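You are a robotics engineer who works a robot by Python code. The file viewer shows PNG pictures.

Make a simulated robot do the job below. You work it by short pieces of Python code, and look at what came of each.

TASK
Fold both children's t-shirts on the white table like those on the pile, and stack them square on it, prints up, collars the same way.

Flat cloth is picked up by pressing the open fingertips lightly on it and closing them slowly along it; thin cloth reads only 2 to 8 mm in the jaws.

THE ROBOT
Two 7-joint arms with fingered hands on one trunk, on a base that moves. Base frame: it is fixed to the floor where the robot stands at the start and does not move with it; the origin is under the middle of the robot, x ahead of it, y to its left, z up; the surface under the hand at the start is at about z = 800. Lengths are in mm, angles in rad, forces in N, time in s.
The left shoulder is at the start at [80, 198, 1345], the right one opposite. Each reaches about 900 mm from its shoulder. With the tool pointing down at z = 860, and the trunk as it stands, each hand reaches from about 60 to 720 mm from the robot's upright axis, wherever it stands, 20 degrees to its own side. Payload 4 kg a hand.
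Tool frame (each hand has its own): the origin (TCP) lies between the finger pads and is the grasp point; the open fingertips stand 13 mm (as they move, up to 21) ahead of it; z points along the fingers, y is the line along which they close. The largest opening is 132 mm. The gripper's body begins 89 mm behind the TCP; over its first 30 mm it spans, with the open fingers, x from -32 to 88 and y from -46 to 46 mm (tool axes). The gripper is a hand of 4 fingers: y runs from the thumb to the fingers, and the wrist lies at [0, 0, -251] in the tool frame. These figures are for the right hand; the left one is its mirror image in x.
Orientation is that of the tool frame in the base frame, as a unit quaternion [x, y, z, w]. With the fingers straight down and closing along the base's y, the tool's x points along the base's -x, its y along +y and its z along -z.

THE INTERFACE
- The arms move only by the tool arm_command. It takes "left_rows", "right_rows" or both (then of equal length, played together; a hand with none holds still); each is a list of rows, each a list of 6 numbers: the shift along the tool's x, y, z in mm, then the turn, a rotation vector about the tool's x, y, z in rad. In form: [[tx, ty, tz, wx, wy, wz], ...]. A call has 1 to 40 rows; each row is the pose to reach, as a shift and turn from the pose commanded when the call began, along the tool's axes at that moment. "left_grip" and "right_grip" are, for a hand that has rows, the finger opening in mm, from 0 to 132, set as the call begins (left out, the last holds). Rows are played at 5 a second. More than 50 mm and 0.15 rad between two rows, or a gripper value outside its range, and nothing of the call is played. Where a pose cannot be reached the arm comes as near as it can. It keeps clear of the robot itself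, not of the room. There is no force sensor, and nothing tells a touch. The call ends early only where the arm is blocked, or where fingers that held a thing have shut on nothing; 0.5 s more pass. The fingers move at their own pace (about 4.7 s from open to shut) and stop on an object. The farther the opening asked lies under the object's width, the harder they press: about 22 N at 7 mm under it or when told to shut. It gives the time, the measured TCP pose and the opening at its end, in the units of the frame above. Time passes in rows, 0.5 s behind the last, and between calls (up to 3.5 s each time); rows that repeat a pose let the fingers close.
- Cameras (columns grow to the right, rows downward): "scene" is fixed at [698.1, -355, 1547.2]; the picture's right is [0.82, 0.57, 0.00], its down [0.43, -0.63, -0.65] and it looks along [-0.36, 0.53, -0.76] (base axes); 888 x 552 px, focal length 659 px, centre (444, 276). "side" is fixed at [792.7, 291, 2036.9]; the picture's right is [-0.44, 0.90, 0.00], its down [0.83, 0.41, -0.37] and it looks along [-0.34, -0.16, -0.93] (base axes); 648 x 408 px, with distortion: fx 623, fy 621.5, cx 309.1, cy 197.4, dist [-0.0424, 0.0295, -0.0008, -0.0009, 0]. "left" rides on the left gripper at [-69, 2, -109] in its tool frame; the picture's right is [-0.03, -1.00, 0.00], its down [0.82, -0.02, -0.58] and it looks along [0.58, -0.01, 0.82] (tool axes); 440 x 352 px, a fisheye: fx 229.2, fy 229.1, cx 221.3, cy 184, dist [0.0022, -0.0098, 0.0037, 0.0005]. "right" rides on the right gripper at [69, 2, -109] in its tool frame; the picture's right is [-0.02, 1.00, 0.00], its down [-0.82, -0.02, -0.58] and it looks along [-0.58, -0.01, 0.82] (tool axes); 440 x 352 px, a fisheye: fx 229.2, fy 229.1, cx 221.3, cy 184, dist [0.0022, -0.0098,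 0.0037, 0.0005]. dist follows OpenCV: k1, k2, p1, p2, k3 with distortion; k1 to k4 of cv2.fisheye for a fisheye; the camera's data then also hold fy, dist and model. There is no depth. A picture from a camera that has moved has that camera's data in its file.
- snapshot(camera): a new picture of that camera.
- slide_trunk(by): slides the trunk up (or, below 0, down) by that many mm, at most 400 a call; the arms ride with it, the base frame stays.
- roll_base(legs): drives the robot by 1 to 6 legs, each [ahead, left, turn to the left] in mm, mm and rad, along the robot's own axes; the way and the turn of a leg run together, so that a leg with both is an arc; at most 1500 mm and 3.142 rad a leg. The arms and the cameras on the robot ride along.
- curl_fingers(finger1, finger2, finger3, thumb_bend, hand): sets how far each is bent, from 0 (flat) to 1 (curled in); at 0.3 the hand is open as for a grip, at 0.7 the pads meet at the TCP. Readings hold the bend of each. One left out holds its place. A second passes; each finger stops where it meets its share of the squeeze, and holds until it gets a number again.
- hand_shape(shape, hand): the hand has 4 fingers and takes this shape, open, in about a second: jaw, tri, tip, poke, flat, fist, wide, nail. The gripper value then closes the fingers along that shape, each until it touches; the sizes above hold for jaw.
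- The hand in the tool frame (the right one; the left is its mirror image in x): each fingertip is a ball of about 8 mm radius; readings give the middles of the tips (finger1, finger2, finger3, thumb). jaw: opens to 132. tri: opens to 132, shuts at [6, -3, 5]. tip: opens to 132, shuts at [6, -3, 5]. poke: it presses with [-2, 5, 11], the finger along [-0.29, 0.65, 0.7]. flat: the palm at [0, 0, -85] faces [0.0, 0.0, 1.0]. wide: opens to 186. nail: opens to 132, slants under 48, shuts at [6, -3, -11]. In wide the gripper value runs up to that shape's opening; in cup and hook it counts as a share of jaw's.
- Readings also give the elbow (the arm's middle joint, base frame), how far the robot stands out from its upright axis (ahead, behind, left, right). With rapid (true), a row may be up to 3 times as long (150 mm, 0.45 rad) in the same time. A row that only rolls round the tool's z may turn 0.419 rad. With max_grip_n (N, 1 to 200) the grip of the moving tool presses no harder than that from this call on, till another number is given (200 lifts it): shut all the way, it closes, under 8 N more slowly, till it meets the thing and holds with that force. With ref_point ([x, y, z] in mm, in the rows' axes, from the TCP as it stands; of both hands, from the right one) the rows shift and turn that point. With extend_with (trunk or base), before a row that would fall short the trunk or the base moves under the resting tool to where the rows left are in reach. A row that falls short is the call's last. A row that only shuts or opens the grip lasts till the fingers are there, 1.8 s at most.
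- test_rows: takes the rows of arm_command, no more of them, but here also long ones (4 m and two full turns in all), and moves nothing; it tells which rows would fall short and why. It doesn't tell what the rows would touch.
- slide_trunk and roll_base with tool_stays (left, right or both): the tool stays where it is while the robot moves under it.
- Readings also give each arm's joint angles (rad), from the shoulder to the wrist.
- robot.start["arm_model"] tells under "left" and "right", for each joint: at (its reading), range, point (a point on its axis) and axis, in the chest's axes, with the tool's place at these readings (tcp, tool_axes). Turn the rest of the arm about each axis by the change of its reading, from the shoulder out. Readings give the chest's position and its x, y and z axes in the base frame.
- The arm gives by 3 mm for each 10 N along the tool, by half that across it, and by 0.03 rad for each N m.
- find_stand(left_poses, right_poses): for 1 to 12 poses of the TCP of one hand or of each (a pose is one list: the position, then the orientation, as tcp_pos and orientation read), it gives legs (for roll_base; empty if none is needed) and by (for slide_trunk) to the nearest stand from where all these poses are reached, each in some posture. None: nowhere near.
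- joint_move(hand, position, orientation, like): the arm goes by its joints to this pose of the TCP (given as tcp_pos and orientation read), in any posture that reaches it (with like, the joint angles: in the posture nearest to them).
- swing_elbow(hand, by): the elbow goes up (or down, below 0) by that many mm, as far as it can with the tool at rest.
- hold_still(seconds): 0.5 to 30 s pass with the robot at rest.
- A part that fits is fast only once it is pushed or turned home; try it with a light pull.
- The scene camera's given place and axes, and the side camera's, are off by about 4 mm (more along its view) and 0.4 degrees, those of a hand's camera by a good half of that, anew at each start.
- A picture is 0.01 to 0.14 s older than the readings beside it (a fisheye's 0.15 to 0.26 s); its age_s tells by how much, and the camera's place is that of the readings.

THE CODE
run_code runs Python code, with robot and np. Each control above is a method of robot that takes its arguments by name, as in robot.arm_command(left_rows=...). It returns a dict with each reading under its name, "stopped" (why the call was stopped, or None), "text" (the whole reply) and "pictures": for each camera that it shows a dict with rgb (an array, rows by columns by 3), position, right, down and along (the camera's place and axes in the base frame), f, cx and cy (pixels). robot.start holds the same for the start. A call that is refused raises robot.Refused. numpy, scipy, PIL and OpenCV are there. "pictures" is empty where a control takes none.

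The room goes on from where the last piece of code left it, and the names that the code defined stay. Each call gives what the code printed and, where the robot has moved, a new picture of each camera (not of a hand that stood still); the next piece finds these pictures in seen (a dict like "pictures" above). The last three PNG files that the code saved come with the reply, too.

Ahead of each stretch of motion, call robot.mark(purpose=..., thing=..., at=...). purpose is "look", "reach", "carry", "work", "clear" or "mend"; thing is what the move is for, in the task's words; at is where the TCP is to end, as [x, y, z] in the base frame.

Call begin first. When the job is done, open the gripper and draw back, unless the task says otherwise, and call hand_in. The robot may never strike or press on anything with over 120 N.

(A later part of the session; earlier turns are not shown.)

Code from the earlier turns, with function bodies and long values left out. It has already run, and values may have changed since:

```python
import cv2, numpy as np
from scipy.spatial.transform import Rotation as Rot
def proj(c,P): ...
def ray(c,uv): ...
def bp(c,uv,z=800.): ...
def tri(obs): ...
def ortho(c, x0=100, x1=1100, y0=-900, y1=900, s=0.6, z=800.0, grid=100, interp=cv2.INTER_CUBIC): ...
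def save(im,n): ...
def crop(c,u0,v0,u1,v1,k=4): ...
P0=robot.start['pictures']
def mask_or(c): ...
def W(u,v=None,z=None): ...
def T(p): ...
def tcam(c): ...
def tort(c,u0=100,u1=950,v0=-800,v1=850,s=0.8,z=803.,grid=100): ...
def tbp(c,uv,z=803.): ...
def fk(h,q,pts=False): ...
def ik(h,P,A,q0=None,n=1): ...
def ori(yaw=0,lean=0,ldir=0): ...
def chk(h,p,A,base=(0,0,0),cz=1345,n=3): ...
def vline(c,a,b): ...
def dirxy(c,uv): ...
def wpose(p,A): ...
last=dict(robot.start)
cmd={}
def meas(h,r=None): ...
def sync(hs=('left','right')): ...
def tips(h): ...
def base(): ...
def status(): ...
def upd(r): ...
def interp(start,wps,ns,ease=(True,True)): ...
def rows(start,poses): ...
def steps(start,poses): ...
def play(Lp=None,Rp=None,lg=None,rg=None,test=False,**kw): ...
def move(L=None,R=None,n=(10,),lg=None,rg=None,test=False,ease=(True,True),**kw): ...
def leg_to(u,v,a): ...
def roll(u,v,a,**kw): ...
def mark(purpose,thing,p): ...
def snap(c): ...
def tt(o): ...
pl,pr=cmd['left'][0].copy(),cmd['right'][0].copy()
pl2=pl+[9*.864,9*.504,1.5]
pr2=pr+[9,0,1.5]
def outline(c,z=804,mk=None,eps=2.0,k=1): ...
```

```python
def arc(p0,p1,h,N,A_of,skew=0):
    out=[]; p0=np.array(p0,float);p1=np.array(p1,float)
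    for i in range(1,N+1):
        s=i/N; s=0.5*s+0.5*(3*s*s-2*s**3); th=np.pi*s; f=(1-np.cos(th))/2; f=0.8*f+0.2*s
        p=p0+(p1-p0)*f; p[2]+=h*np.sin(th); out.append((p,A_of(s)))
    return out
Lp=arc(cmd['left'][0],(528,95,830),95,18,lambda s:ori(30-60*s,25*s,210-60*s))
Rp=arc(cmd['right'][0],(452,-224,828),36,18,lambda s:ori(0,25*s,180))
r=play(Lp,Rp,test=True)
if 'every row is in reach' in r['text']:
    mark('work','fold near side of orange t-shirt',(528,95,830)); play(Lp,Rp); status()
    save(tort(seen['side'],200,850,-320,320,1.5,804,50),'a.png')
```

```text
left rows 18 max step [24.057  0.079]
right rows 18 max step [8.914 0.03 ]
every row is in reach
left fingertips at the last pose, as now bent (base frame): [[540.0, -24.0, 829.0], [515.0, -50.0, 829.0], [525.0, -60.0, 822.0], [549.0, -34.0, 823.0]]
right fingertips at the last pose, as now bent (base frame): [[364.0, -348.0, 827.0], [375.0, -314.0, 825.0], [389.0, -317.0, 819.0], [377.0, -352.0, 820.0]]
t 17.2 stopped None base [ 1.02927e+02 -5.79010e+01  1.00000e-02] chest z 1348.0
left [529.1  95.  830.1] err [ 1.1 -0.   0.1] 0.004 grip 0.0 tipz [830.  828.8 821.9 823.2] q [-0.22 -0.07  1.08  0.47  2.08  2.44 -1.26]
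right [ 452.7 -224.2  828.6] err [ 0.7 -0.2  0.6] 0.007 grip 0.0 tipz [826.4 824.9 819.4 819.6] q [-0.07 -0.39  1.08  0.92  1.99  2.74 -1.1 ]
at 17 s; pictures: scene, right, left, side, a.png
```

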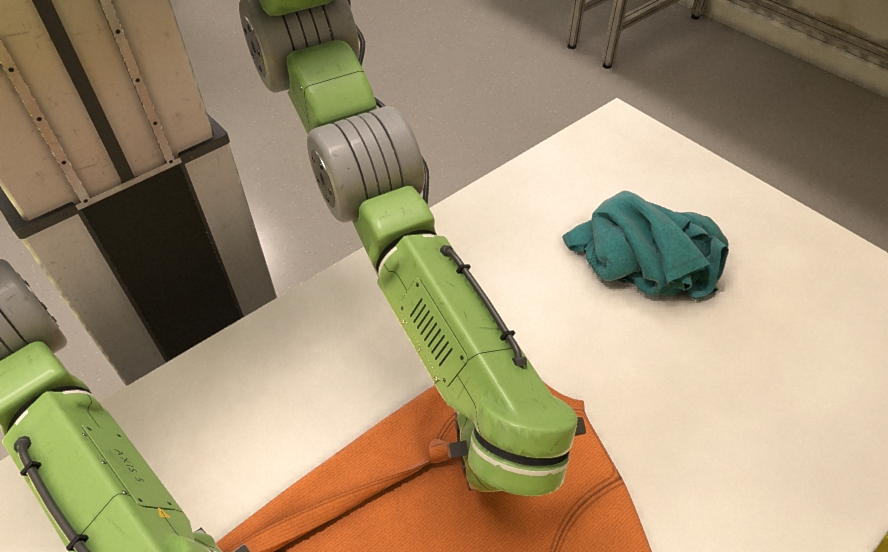

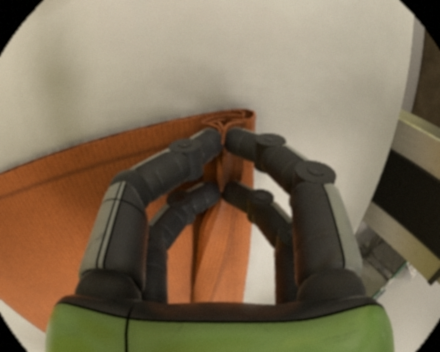

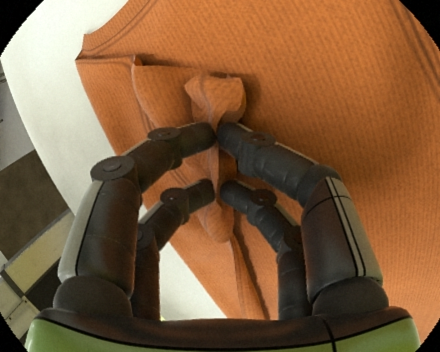

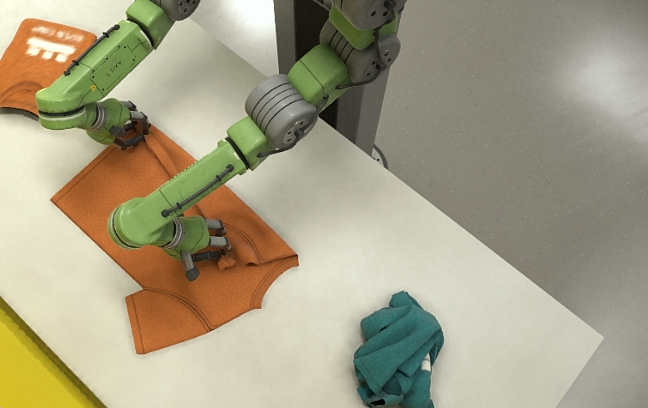

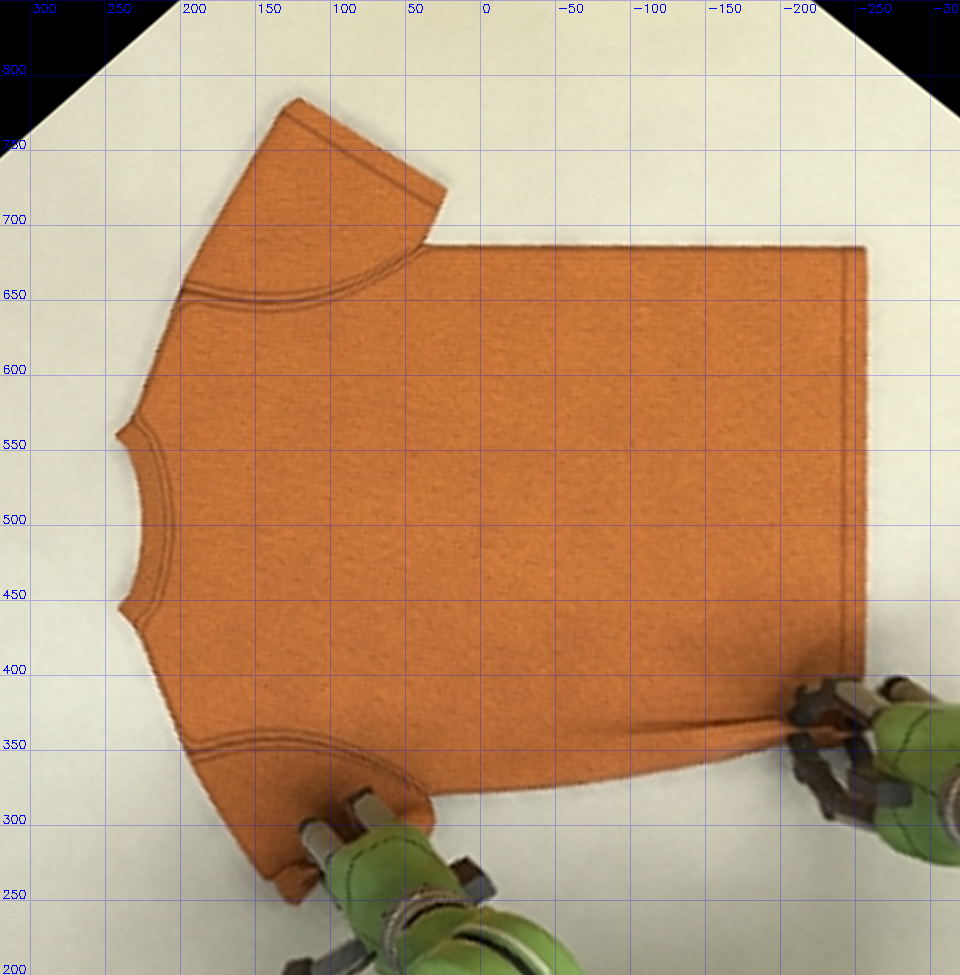

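```python
print(last['pictures'].keys())
def look(u0=200,u1=850,v0=-320,v1=320,s=1.5,z=806,cams=('side',),name='a.png',grid=50):
    save(np.hstack([tort(snap(c),u0,u1,v0,v1,s,z,grid) for c in cams]),name)
look(); save(np.hstack([crop(seen['left'],60,0,320,330,3),crop(seen['right'],120,0,320,330,3)]),'b.png')
```

```text
dict_keys([])
at 17 s; pictures: a.png, b.png
```

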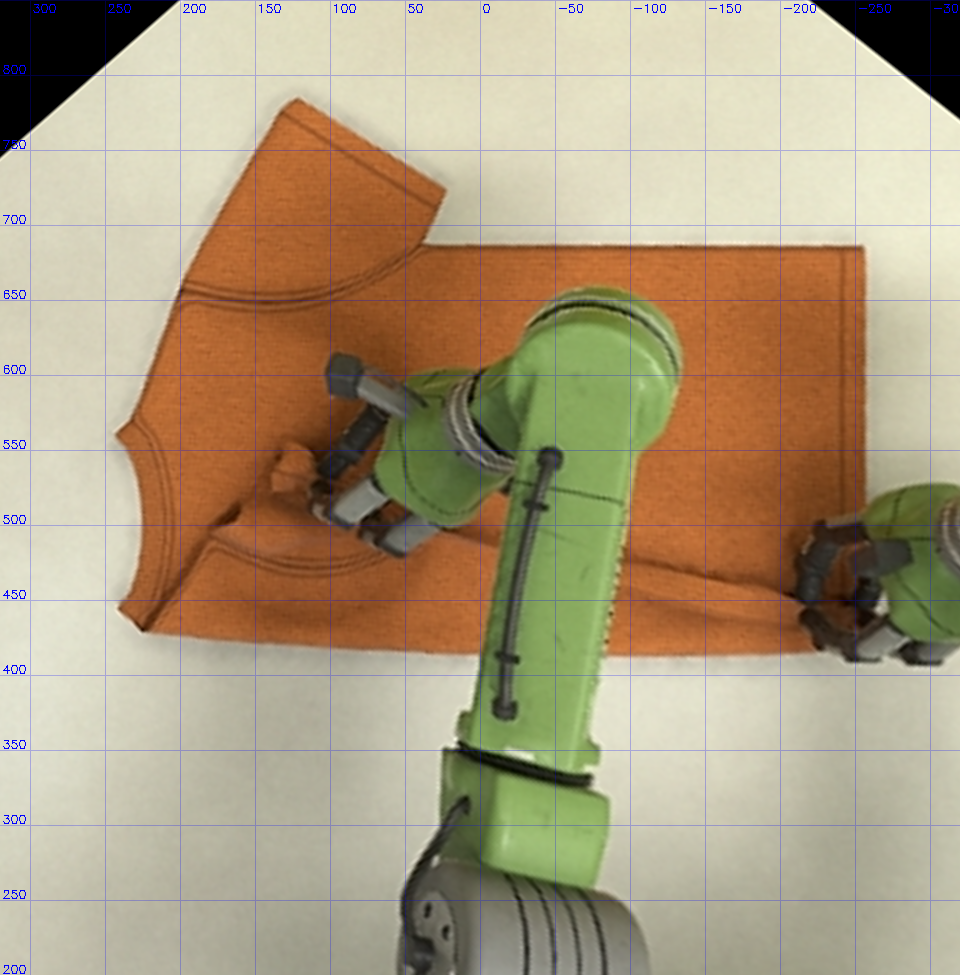

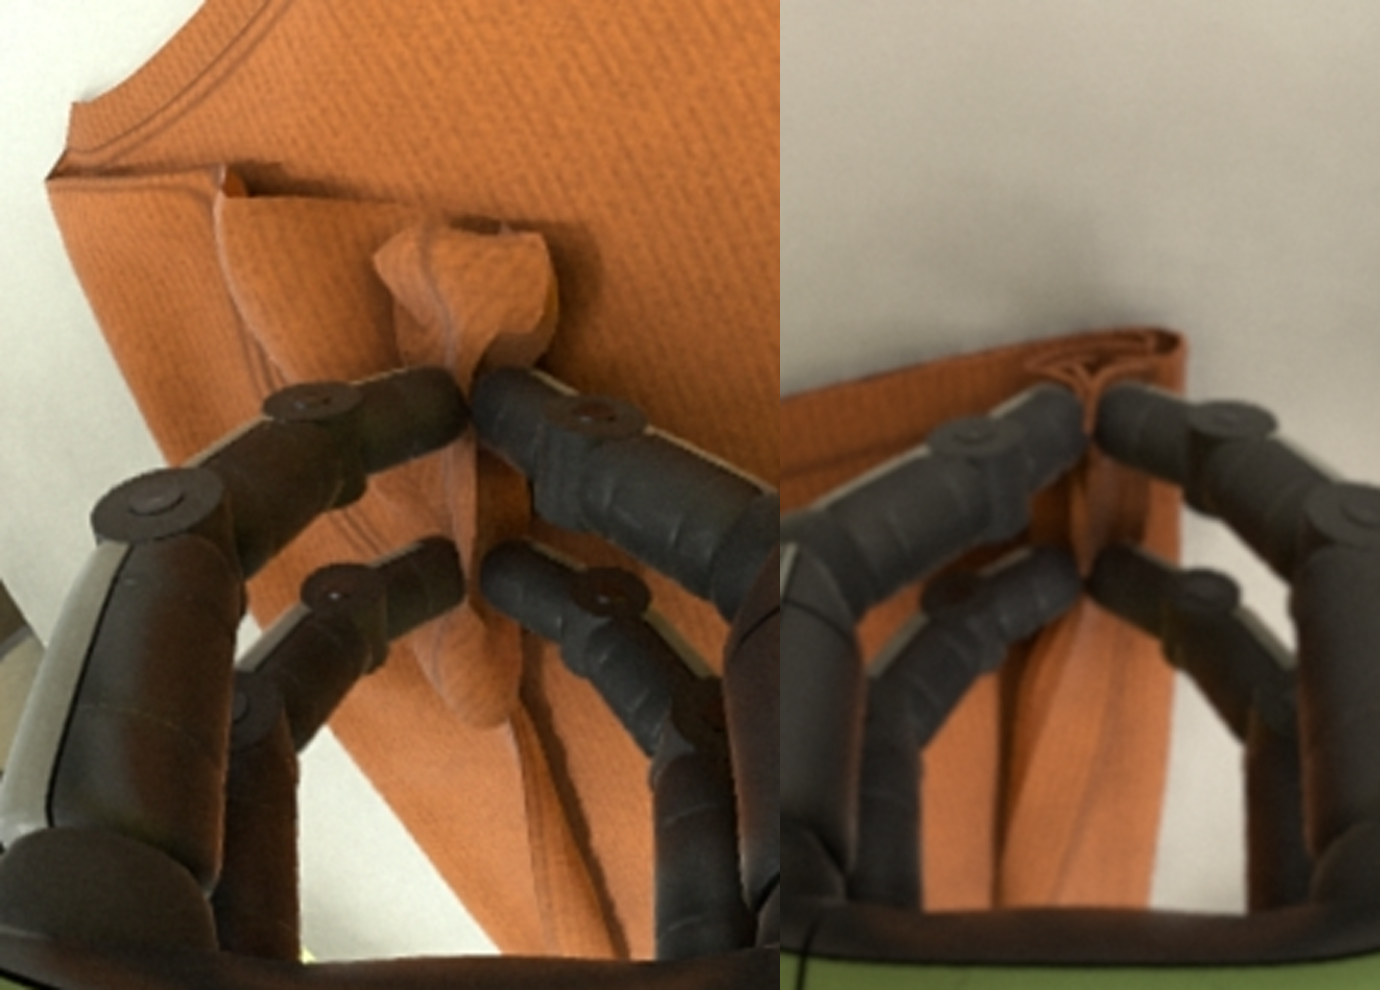

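```python
gL=np.array([753.5,72])-25*np.array([0.857,-0.516]); gR=np.array([684-25,-226])
Lw=[((532,93,826),ori(-30,10,150)),((562,76,825),ori(-30)),((600,58,827),ori(-30)),((670,72,858),ori(-30)),((gL[0],gL[1],832),ori(-30))]
Rw=[((456,-224,826),ori(0,10,180)),((485,-224,824),ori(0)),((520,-224,826),ori(0)),((595,-225,855),ori(0)),((gR[0],gR[1],832),ori(0))]
n=(4,4,3,4,5)
r=move(Lw,Rw,n=n,test=True)
if 'every row is in reach' in r['text']:
    mark('reach','orange t-shirt, far sleeve and hem corner',(gL[0],gL[1],815)); move(Lw,Rw,n=n,lg=30,rg=30); status(); look()
```

```text
left rows 20 max step [21.745  0.081]
right rows 20 max step [22.529  0.081]
every row is in reach
left fingertips at the last pose, as now bent (base frame): [[735.0, -87.0, 826.0], [711.0, -114.0, 826.0], [722.0, -125.0, 827.0], [747.0, -97.0, 826.0]]
right fingertips at the last pose, as now bent (base frame): [[565.0, -403.0, 827.0], [577.0, -369.0, 826.0], [592.0, -373.0, 827.0], [580.0, -407.0, 827.0]]
t 22.4 stopped None base [ 1.02927e+02 -5.79010e+01  1.00000e-02] chest z 1348.9
left [733.3  85.  832.8] err [1.2 0.1 0.8] 0.004 grip 31.0 tipz [828.5 828.2 827.4 828.6] q [-0.1   0.57  0.46  0.44  2.6   1.77 -0.97]
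right [ 659.5 -225.7  832.4] err [0.5 0.3 0.4] 0.008 grip 30.7 tipz [827.5 826.9 827.1 827.2] q [-0.05  0.15  0.61  0.93  2.44  2.07 -0.65]
at 22 s; pictures: scene, right, left, side, a.png
```

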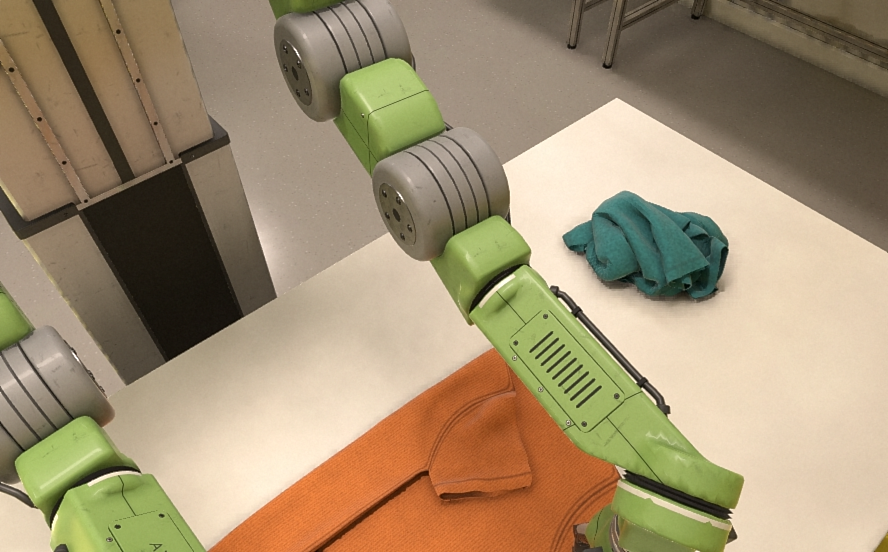

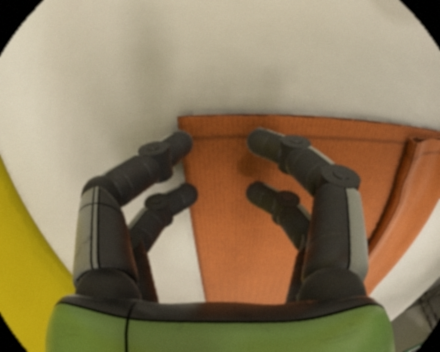

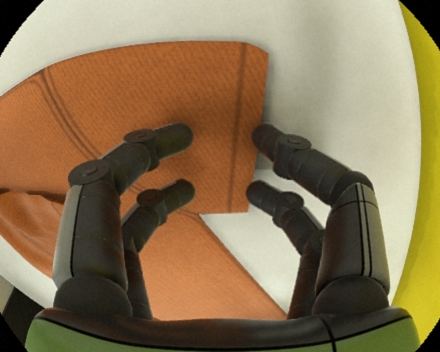

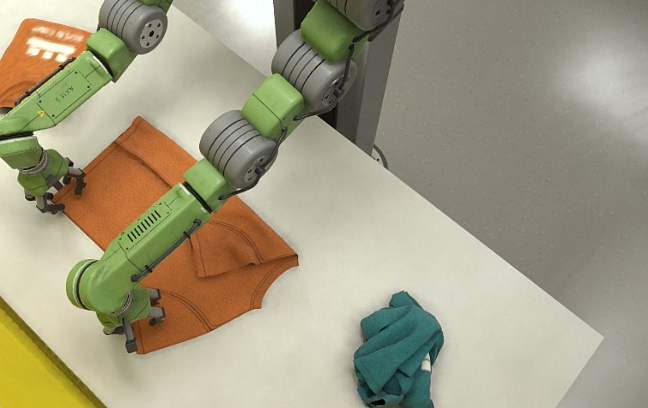

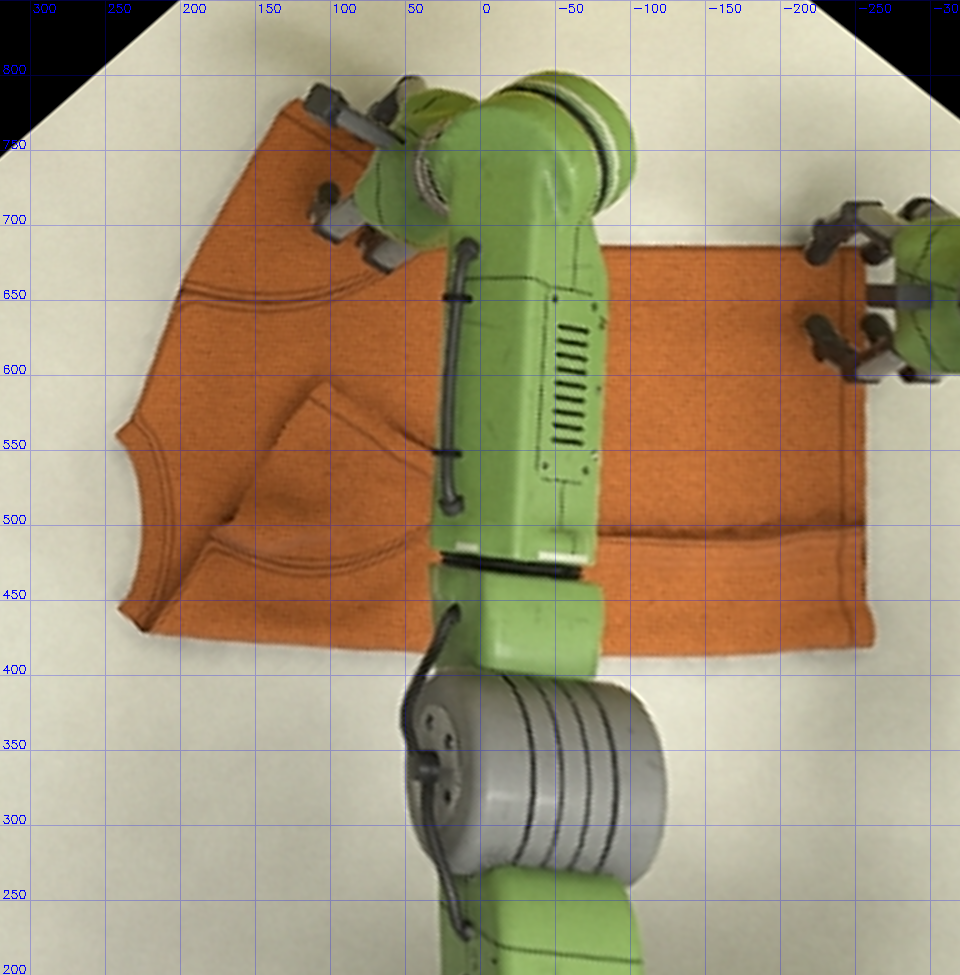

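```python
print(tbp(seen['right'],[(178,116),(204,300)],804).round(1),tbp(seen['left'],[(248,212),(268,55)],804).round(1)); print(tips('left').round(1),tips('right').round(1))
pl,pr=cmd['left'][0].copy(),cmd['right'][0].copy()
nl=np.array([.857,-.516,0])
pl=pl-2.5*nl; pl[2]=813; pr=pr+[-1,0,0]; pr[2]=813
move([(pl,ori(-30))],[(pr,ori(0))],n=(4,)); status()
pl2=pl-13*nl+[0,0,1]; pr2=pr+[-13,0,1]
move([(pl2,None),(pl2,None)],[(pr2,None),(pr2,None)],n=(4,3),lg=0,rg=0,ease=(False,True)); status(); look()
```

```text
[[ 687.5 -251.3  804. ]
 [ 687.9   -9.3  804. ]] [[724.1  25.  804. ]
 [785.3 126.8 804. ]]
[[722.5 112.3 828.5]
 [704.4  81.  828.2]
 [744.   57.2 827.4]
 [762.5  89.9 828.6]] [[ 636.9 -243.9  827.5]
 [ 636.2 -207.7  826.9]
 [ 682.3 -207.7  827.1]
 [ 683.1 -243.9  827.2]]
t 23.6 stopped None base [ 1.02927e+02 -5.79010e+01  1.00000e-02] chest z 1349.1
left [732.   85.8 816.2] err [ 2.  -0.4  3.2] 0.008 grip 31.0 tipz [811.8 811.4 810.9 812.2] q [-0.1   0.6   0.39  0.43  2.63  1.7  -0.95]
right [ 658.4 -225.9  815.2] err [0.4 0.1 2.2] 0.008 grip 30.7 tipz [810.2 809.7 809.9 810. ] q [-0.05  0.17  0.56  0.91  2.48  2.   -0.61]
t 25.5 stopped None base [ 1.02927e+02 -5.79010e+01  1.00000e-02] chest z 1349.0
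left [720.7  92.6 817.6] err [ 1.9 -0.3  3.6] 0.004 grip 0.0 tipz [812.1 810.8 811.3 811.4] q [-0.09  0.51  0.48  0.48  2.61  1.75 -0.98]
right [ 645.6 -225.8  817.2] err [0.6 0.2 3.2] 0.009 grip 0.0 tipz [809.2 810.1 811.  810.1] q [-0.06  0.11  0.59  0.96  2.46  2.04 -0.62]
at 26 s; pictures: scene, right, left, side, a.png
```

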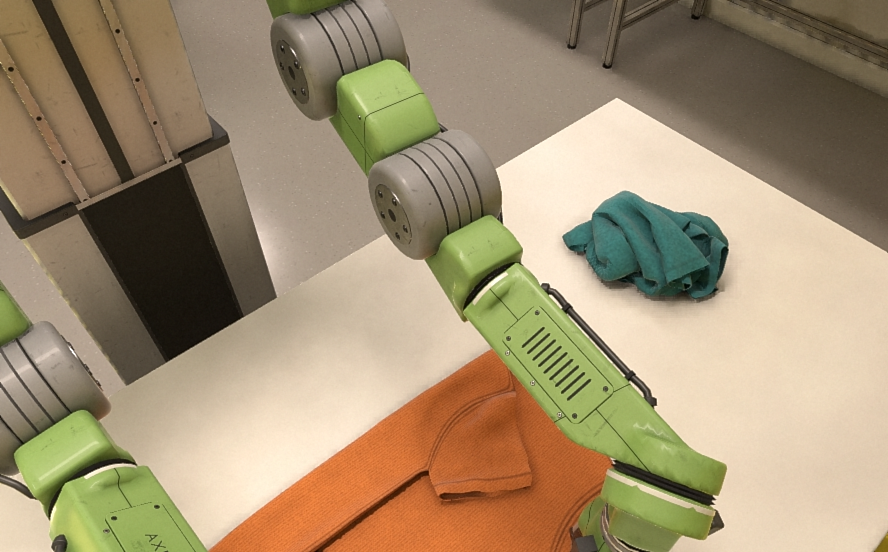

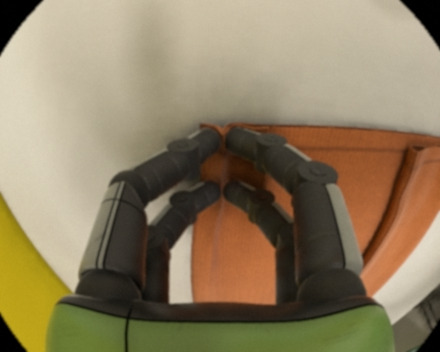

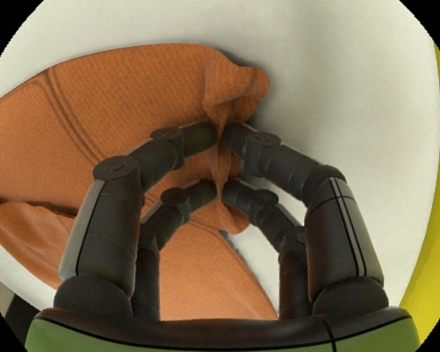

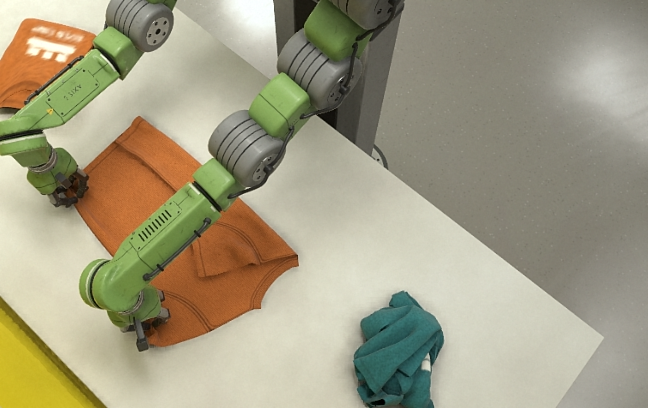

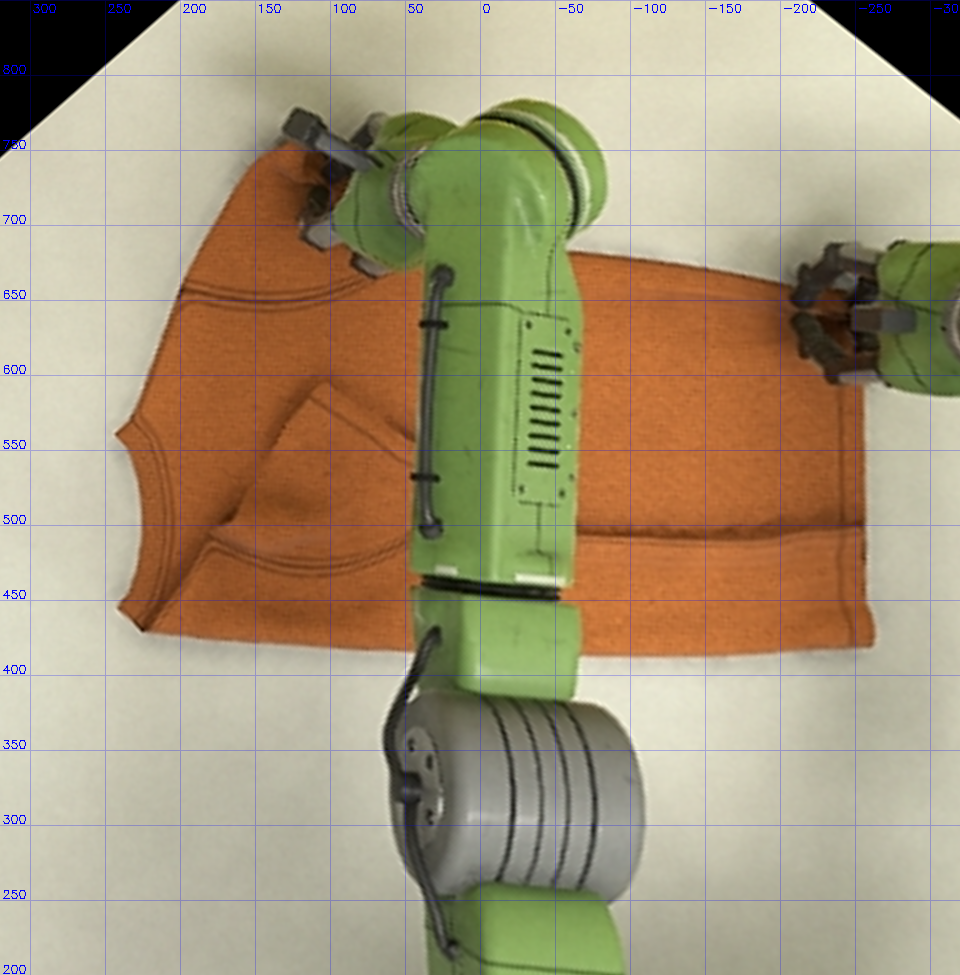

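```python
Lp=arc(cmd['left'][0],(503,95,835),72,17,lambda s:ori(-30+60*s,25*s,-30+60*s))
Rp=arc(cmd['right'][0],(575,-226,828),26,17,lambda s:ori(0,25*s,0))
r=play(Lp,Rp,test=True)
if 'every row is in reach' in r['text']:
    mark('work','fold far side of orange t-shirt',(503,95,835)); play(Lp,Rp); status(); look()
```

```text
left rows 17 max step [23.162  0.083]
right rows 17 max step [7.771 0.032]
every row is in reach
left fingertips at the last pose, as now bent (base frame): [[501.0, -23.0, 826.0], [510.0, -57.0, 826.0], [524.0, -54.0, 834.0], [513.0, -18.0, 833.0]]
right fingertips at the last pose, as now bent (base frame): [[487.0, -383.0, 819.0], [498.0, -348.0, 820.0], [512.0, -352.0, 826.0], [500.0, -386.0, 824.0]]
t 29.8 stopped None base [ 1.02927e+02 -5.79010e+01  1.00000e-02] chest z 1347.1
left [503.4  95.  835.9] err [0.4 0.  0.9] 0.006 grip 0.0 tipz [827.  826.7 834.7 833.3] q [-0.4  -0.73  0.84  1.59  2.27  1.72  0.4 ]
right [ 575.2 -225.9  829.1] err [0.2 0.1 1.1] 0.008 grip 0.0 tipz [820.  819.9 827.1 824.8] q [-0.09 -0.48  0.61  1.62  2.64  1.57 -0.37]
at 30 s; pictures: scene, right, left, side, a.png
```

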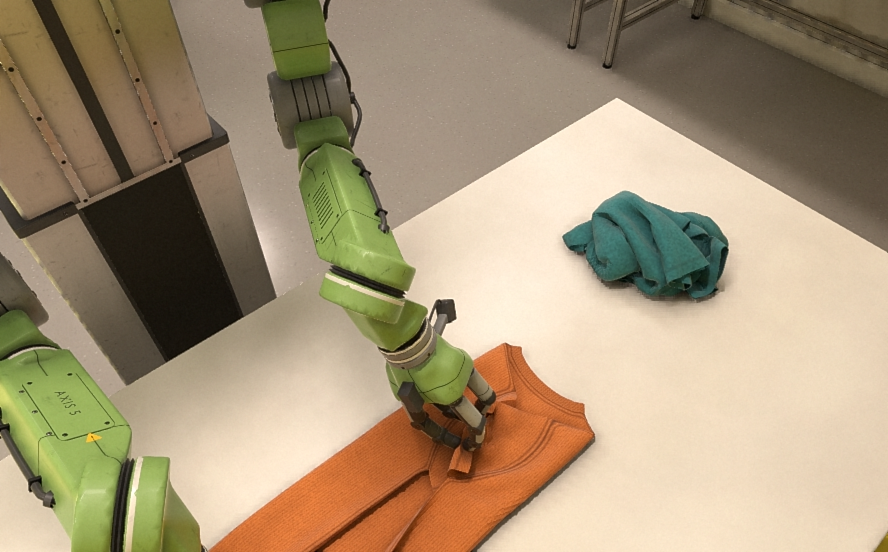

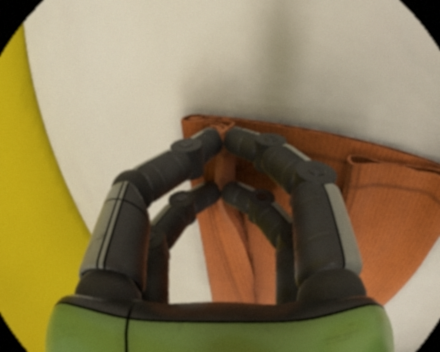

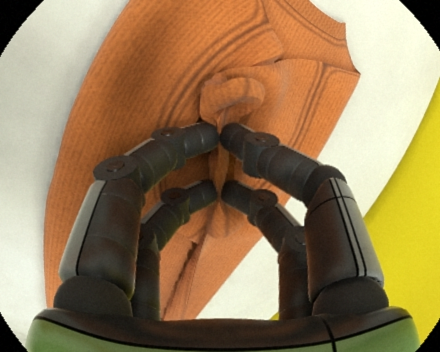

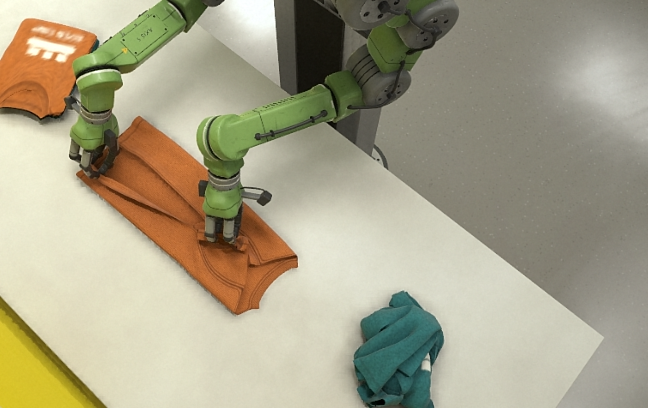

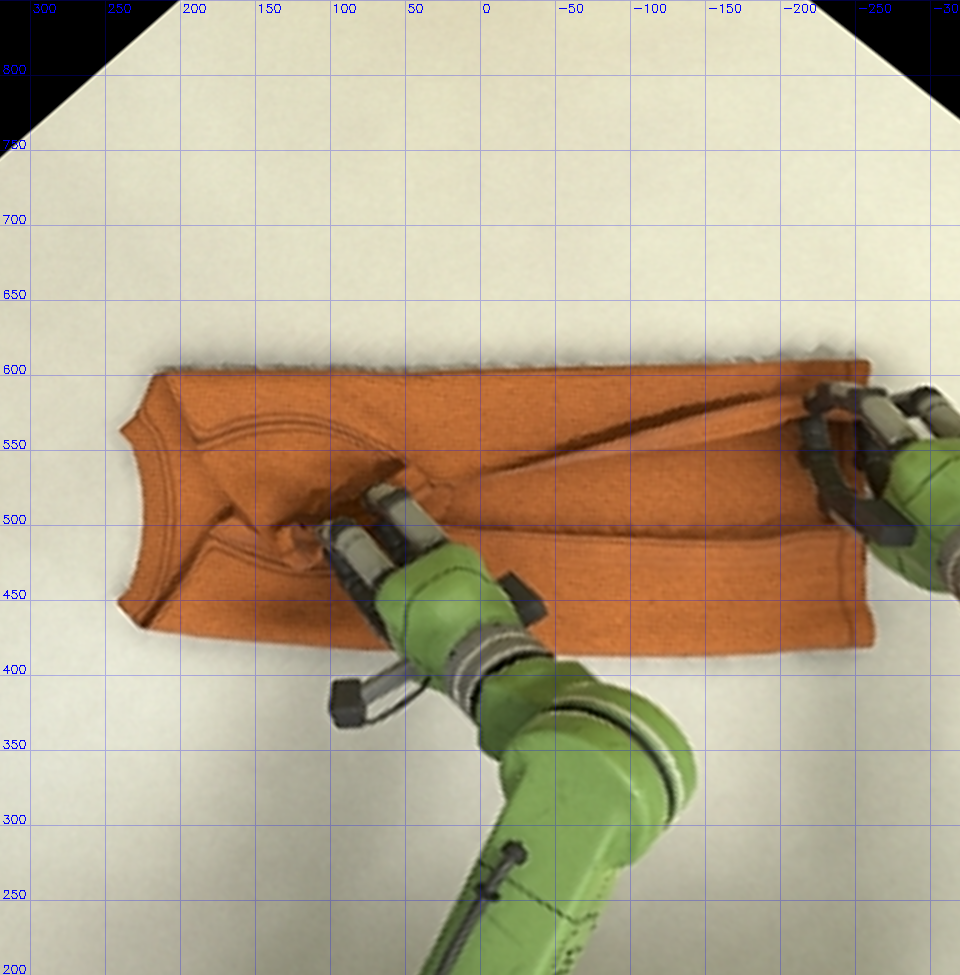

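```python
def virt(b,pose):
    b0=base(); Rm=Rot.from_euler('z',b0[2]-b[2]).as_matrix()
    return (Rm@(np.array(pose[0],float)-[b[0],b[1],0])+[b0[0],b0[1],0],Rm@pose[1])
def vtest(b,Ls,Rs,n0=10,n=3,full=False):
    Ls=[virt(b,x) for x in Ls]; Rs=[virt(b,x) for x in Rs]
    ns=[n0]+[n]*(len(Ls)-1)
    r=robot.test_rows(left_rows=rows(cmd['left'],interp(cmd['left'],Ls,ns)),right_rows=rows(cmd['right'],interp(cmd['right'],Rs,ns)))
    t=[l for l in r['text'].split('\n') if 'fingertips at' not in l]
    return ' | '.join(t) if full else ' | '.join(t)[:330]
for hd in(0,-0.5,-0.8):
  for dv in(-500,-400,-300,-200,-100,0):
    print(hd,dv,vtest((100,0,hd),[((581,dv,815),ori(-90))],[((441,dv,815),ori(-90))]))
```

```text
0 -500 left hand would fall short: row 7, 8, 9, 10 (row 7: the arm is stretched; short by 68.0 mm and 0.227 rad; no clear posture reaches the last pose from here; it does with the base 0.0 mm ahead and -300.0 to the left and the trunk moved by -150.0; with extend_with the robot looks for a place from which the rows are in reach)
0 -400 left hand would fall short: row 7, 8, 9, 10 (row 7: the arm is stretched; short by 6.0 mm and 0.017 rad; no clear posture reaches the last pose from here; it does with the base 0.0 mm ahead and -200.0 to the left and the trunk moved by -150.0; with extend_with the robot looks for a place from which the rows are in reach)
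0 -300 left hand would fall short: row 9, 10 (row 9: the arm is stretched; short by 33.0 mm and 0.14 rad; the last pose is in reach with the trunk moved by -200.0 mm; with extend_with the robot looks for a place from which the rows are in reach)
0 -200 every row is in reach
0 -100 every row is in reach
0 0 every row is in reach
-0.5 -500 left hand would fall short: row 7, 8, 9, 10 (row 7: the arm is stretched; short by 10.0 mm and 0.035 rad; no clear posture reaches the last pose from here; it does with the base 141.0 mm ahead and -141.0 to the left; with extend_with the robot looks for a place from which the rows are in reach)
-0.5 -400 left hand would fall short: row 9, 10 (row 9: the arm is stretched; short by 18.0 mm and 0.07 rad; the last pose is in reach with the trunk moved by -100.0 mm; with extend_with the robot looks for a place from which the rows are in reach)
-0.5 -300 every row is in reach
-0.5 -200 every row is in reach
-0.5 -100 every row is in reach
-0.5 0 right hand would fall short: row 9, 10 (row 9: the arm would meet the other arm; short by 19.0 mm and 0.052 rad; no clear posture reaches the last pose from here; it does with the base -71.0 mm ahead and -71.0 to the left and the trunk moved by -150.0; with extend_with the robot looks for a place from which the rows are in reach
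-0.8 -500 left hand would fall short: row 8, 9, 10 (row 8: the arm is stretched; short by 10.0 mm and 0.035 rad; the last pose is in reach with the trunk moved by -250.0 mm; with extend_with the robot looks for a place from which the rows are in reach)
-0.8 -400 every row is in reach
-0.8 -300 every row is in reach
-0.8 -200 every row is in reach
-0.8 -100 every row is in reach
-0.8 0 right hand would fall short: row 9, 10 (row 9: the arm would meet the other arm; short by 30.0 mm and 0.052 rad; the last pose is in reach with the trunk moved by -50.0 mm; with extend_with the robot looks for a place from which the rows are in reach)
at 30 s; pictures: scene, side
```

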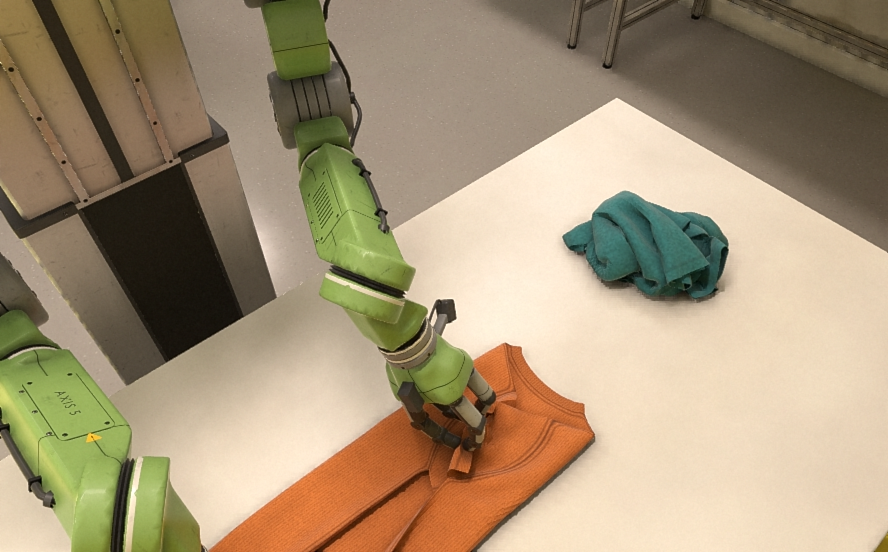

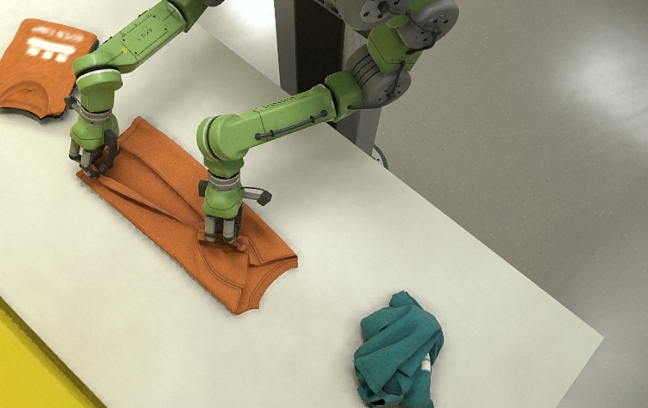

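```python
Lw=[((499,93,832),ori(30,10,30)),((470,76,829),ori(30)),((440,58,832),ori(30)),((445,10,885),ori(15)),((540,-120,890),ori(-45)),((584,-226,836),ori(-90))]
Rw=[((571,-226,826),ori(0,10,0)),((545,-226,824),ori(0)),((517,-226,828),ori(0)),((480,-230,862),ori(-15)),((448,-232,865),ori(-55)),((445,-228,836),ori(-90))]
n=(4,4,3,4,8,8)
r=move(Lw,Rw,n=n,test=True)
if 'every row is in reach' in r['text']:
    mark('reach','hem corners of orange t-shirt',(584,-226,817)); move(Lw,Rw,n=n,lg=30,rg=30); status(); look()
```

```text
left rows 31 max step [23.276  0.151]
right rows 31 max step [15.347  0.098]
every row is in reach
left fingertips at the last pose, as now bent (base frame): [[527.0, -366.0, 832.0], [491.0, -357.0, 832.0], [488.0, -372.0, 833.0], [524.0, -380.0, 833.0]]
right fingertips at the last pose, as now bent (base frame): [[356.0, -322.0, 830.0], [391.0, -333.0, 830.0], [387.0, -348.0, 829.0], [353.0, -336.0, 829.0]]
t 36.5 stopped None base [ 1.02927e+02 -5.79010e+01  1.00000e-02] chest z 1347.1
left [ 584.8 -226.7  838.1] err [ 0.8 -0.7  2.1] 0.004 grip 31.0 tipz [832.9 833.2 832.6 832.5] q [-0.74  0.48  0.58  0.43  2.58  1.8  -1.4 ]
right [ 445.  -228.8  836.4] err [ 0.  -0.8  0.4] 0.005 grip 32.0 tipz [830.8 832.1 831.2 831.6] q [-0.09 -0.52  0.58  1.81  2.26  2.37  0.78]
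at 36 s; pictures: scene, right, left, side, a.png
```

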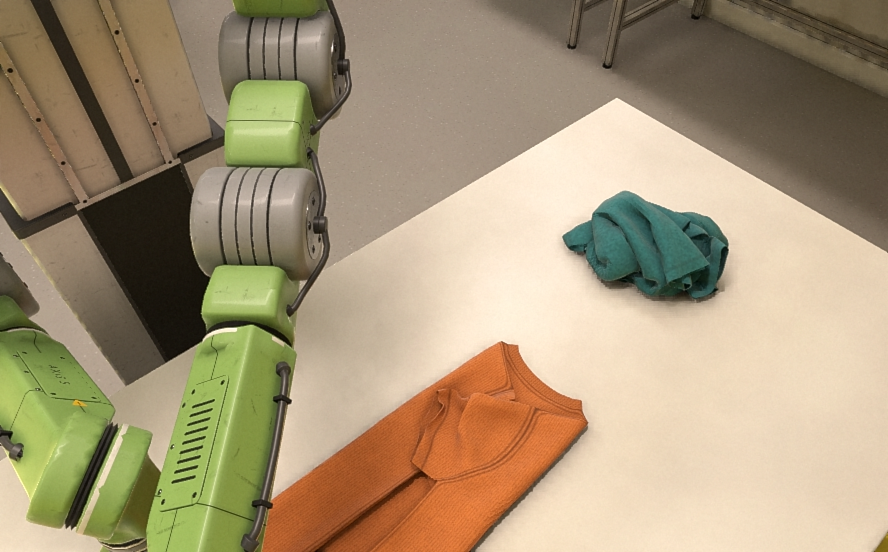

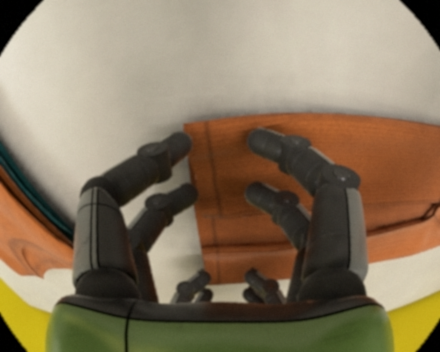

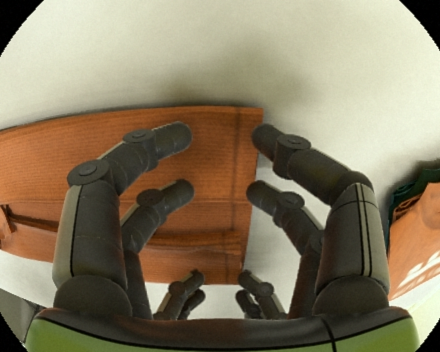

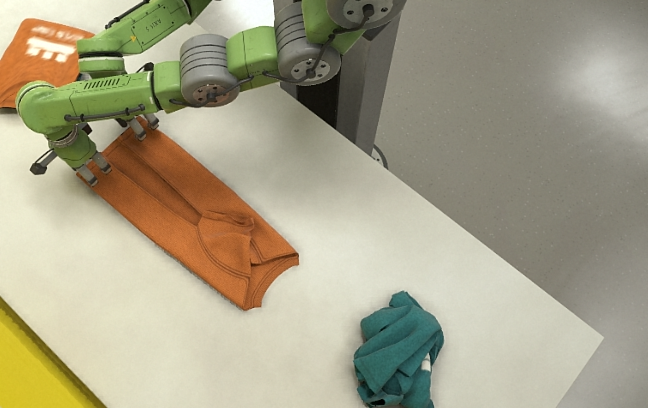

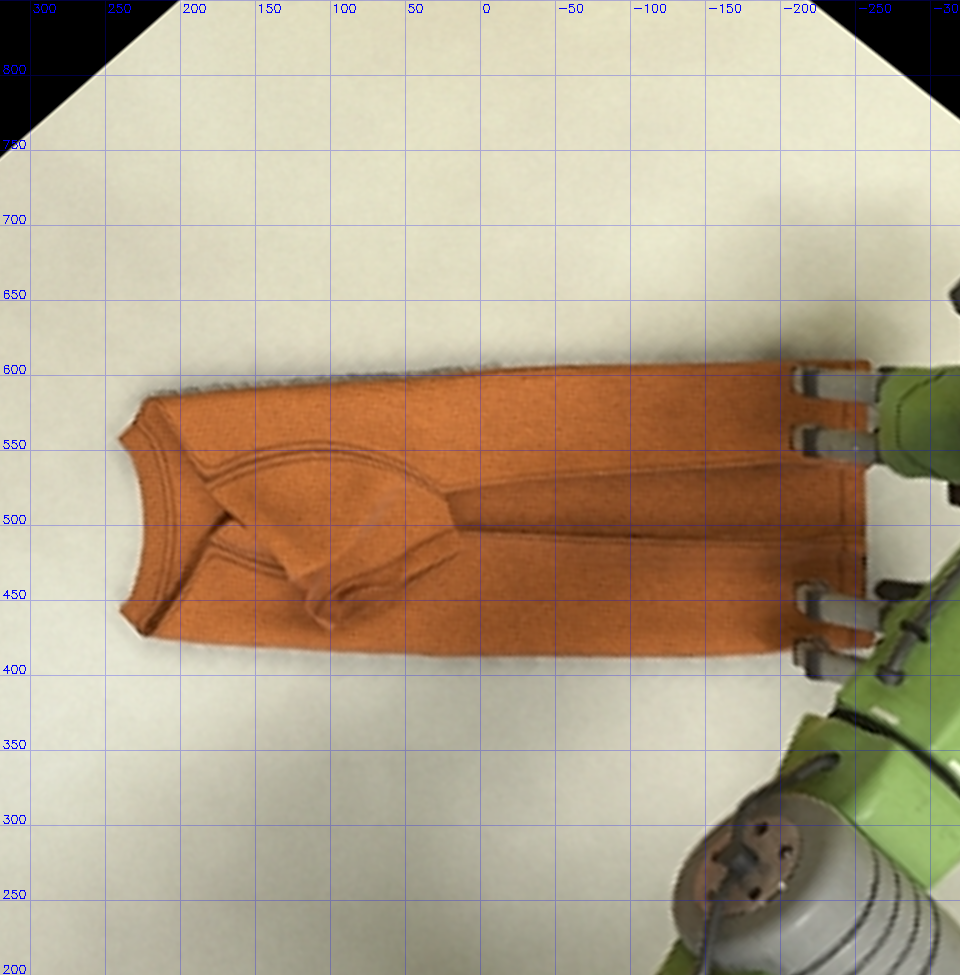

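```python
P3=dict(seen)
save(np.hstack([crop(P3['left'],370,150,440,320,6),crop(P3['right'],0,130,90,300,6)]),'b.png')
print(tbp(P3['right'],[(184,124),(205,283)],807).round(1),tbp(P3['left'],[(263,109),(238,283)],807).round(1)); print(tips('left').round(1),tips('right').round(1))
for dv in(-50,0,40,80): print(dv,vtest((103,-58,0.01),[((584,-58+dv,830),ori(-90))],[((445,-58+dv,830),ori(-90))]))
for dv in(-100,-50,0): print('lean',dv,vtest((103,-58,0.01),[((584,-58+dv,830),ori(-90,15,-90))],[((445,-58+dv,830),ori(-90,15,-90))]))
```

```text
[[ 427.2 -253.2  807. ]
 [ 616.  -252.5  807. ]] [[ 612.2 -252.7  807. ]
 [ 410.7 -251.9  807. ]]
[[ 603.  -203.5  832.9]
 [ 567.  -203.3  833.2]
 [ 567.1 -249.5  832.6]
 [ 603.6 -249.9  832.5]] [[ 426.9 -206.1  830.8]
 [ 462.8 -205.5  832.1]
 [ 463.6 -251.5  831.2]
 [ 426.5 -252.2  831.6]]
-50 every row is in reach
0 right hand would fall short: row 7, 8, 9, 10 (row 7: the arm would meet the other arm; short by 15.0 mm and 0.0 rad; no clear posture reaches the last pose from here; it does with the base 200.0 mm ahead and 0.0 to the left; it does with the tool turned by [-0.506, 0.14, 0.0] rad about the base axes; with extend_with the robot l
40 right hand would fall short: row 6, 7, 8, 9, 10 (row 6: the arm would meet the other arm; short by 23.0 mm and 0.0 rad; the last pose is in reach with the trunk moved by 50.0 mm; with extend_with the robot looks for a place from which the rows are in reach)
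80 right hand would fall short: row 5, 6, 7, 8, 9, 10 (row 5: the arm would meet the other arm; short by 4.0 mm and 0.0 rad; the last pose is in reach with the trunk moved by 50.0 mm; with extend_with the robot looks for a place from which the rows are in reach)
lean -100 right hand would fall short: row 10 (row 10: the arm would meet the other arm; short by 3.0 mm and 0.017 rad; no clear posture reaches the last pose from here; it does with the base 71.0 mm ahead and 71.0 to the left; it does with the tool turned by [-0.506, 0.14, 0.0] rad about the base axes; with extend_with the robot looks fo
lean -50 right hand would fall short: row 7, 8, 9, 10 (row 7: the arm would meet the other arm; short by 10.0 mm and 0.017 rad; the last pose is in reach with the trunk moved by 50.0 mm; with extend_with the robot looks for a place from which the rows are in reach)
lean 0 right hand would fall short: row 6, 7, 8, 9, 10 (row 6: the arm would meet the other arm; short by 16.0 mm and 0.017 rad; the last pose is in reach with the trunk moved by 50.0 mm; with extend_with the robot looks for a place from which the rows are in reach)
at 36 s; pictures: scene, side, b.png
```

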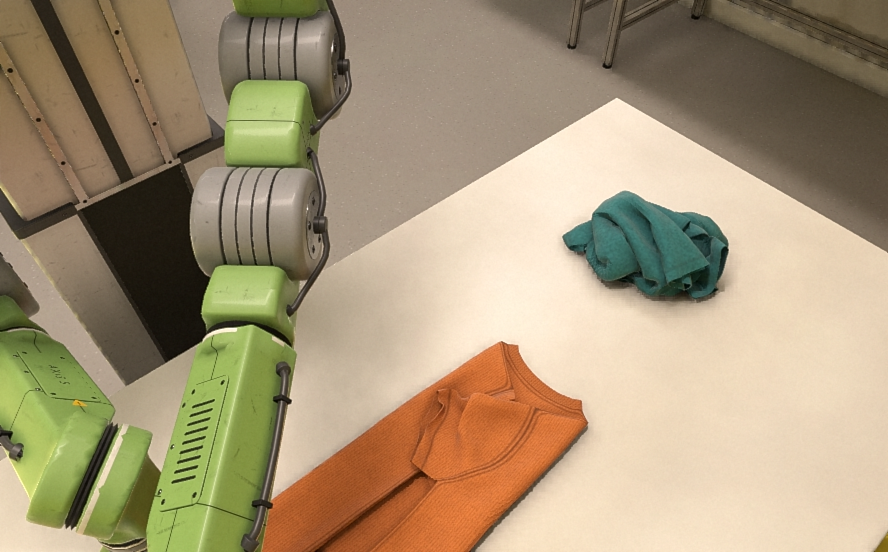

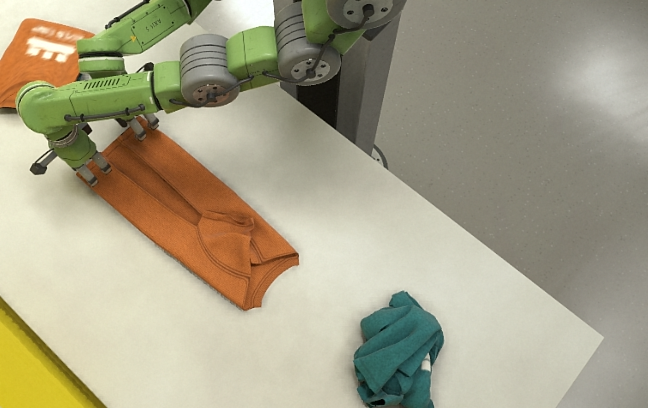

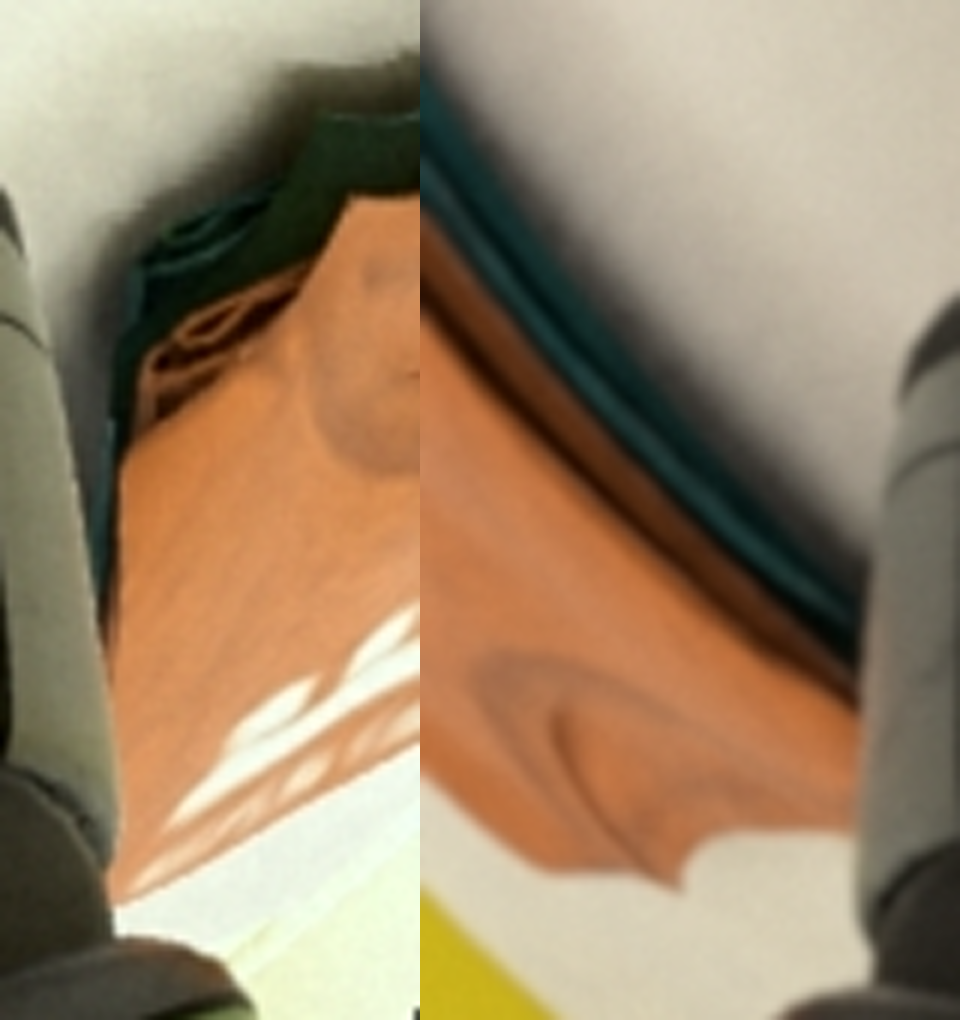

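```python
pl=np.array([583,-225,814.5]); pr=np.array([447,-225,814.5])
move([(pl,ori(-90))],[(pr,ori(-90))],n=(4,)); status()
pl2=pl+[0,13,1]; pr2=pr+[0,13,1]
move([(pl2,None),(pl2,None)],[(pr2,None),(pr2,None)],n=(4,3),lg=0,rg=0,ease=(False,True)); status()
```

```text
t 37.7 stopped None base [ 1.02927e+02 -5.79010e+01  1.00000e-02] chest z 1347.3
left [ 584.  -226.9  818.7] err [ 1.  -1.9  4.2] 0.007 grip 30.7 tipz [813.4 813.6 813.3 813.2] q [-0.74  0.52  0.5   0.42  2.62  1.73 -1.36]
right [ 447.2 -225.5  816.8] err [ 0.2 -0.5  2.3] 0.006 grip 30.7 tipz [811.9 812.1 811.6 811.9] q [-0.1  -0.49  0.51  1.78  2.32  2.27  0.86]
t 39.6 stopped None base [ 1.02927e+02 -5.79010e+01  1.00000e-02] chest z 1349.5
left [ 584.1 -213.9  820.3] err [ 1.1 -1.9  4.8] 0.008 grip 0.0 tipz [813.9 814.3 813.9 814.2] q [-0.72  0.46  0.56  0.44  2.61  1.75 -1.39]
right [ 447.9 -212.8  818.5] err [ 0.9 -0.8  3. ] 0.006 grip 0.0 tipz [811.5 812.7 811.4 811. ] q [-0.15 -0.48  0.5   1.78  2.33  2.27  0.9 ]
at 40 s; pictures: scene, right, left, side
```

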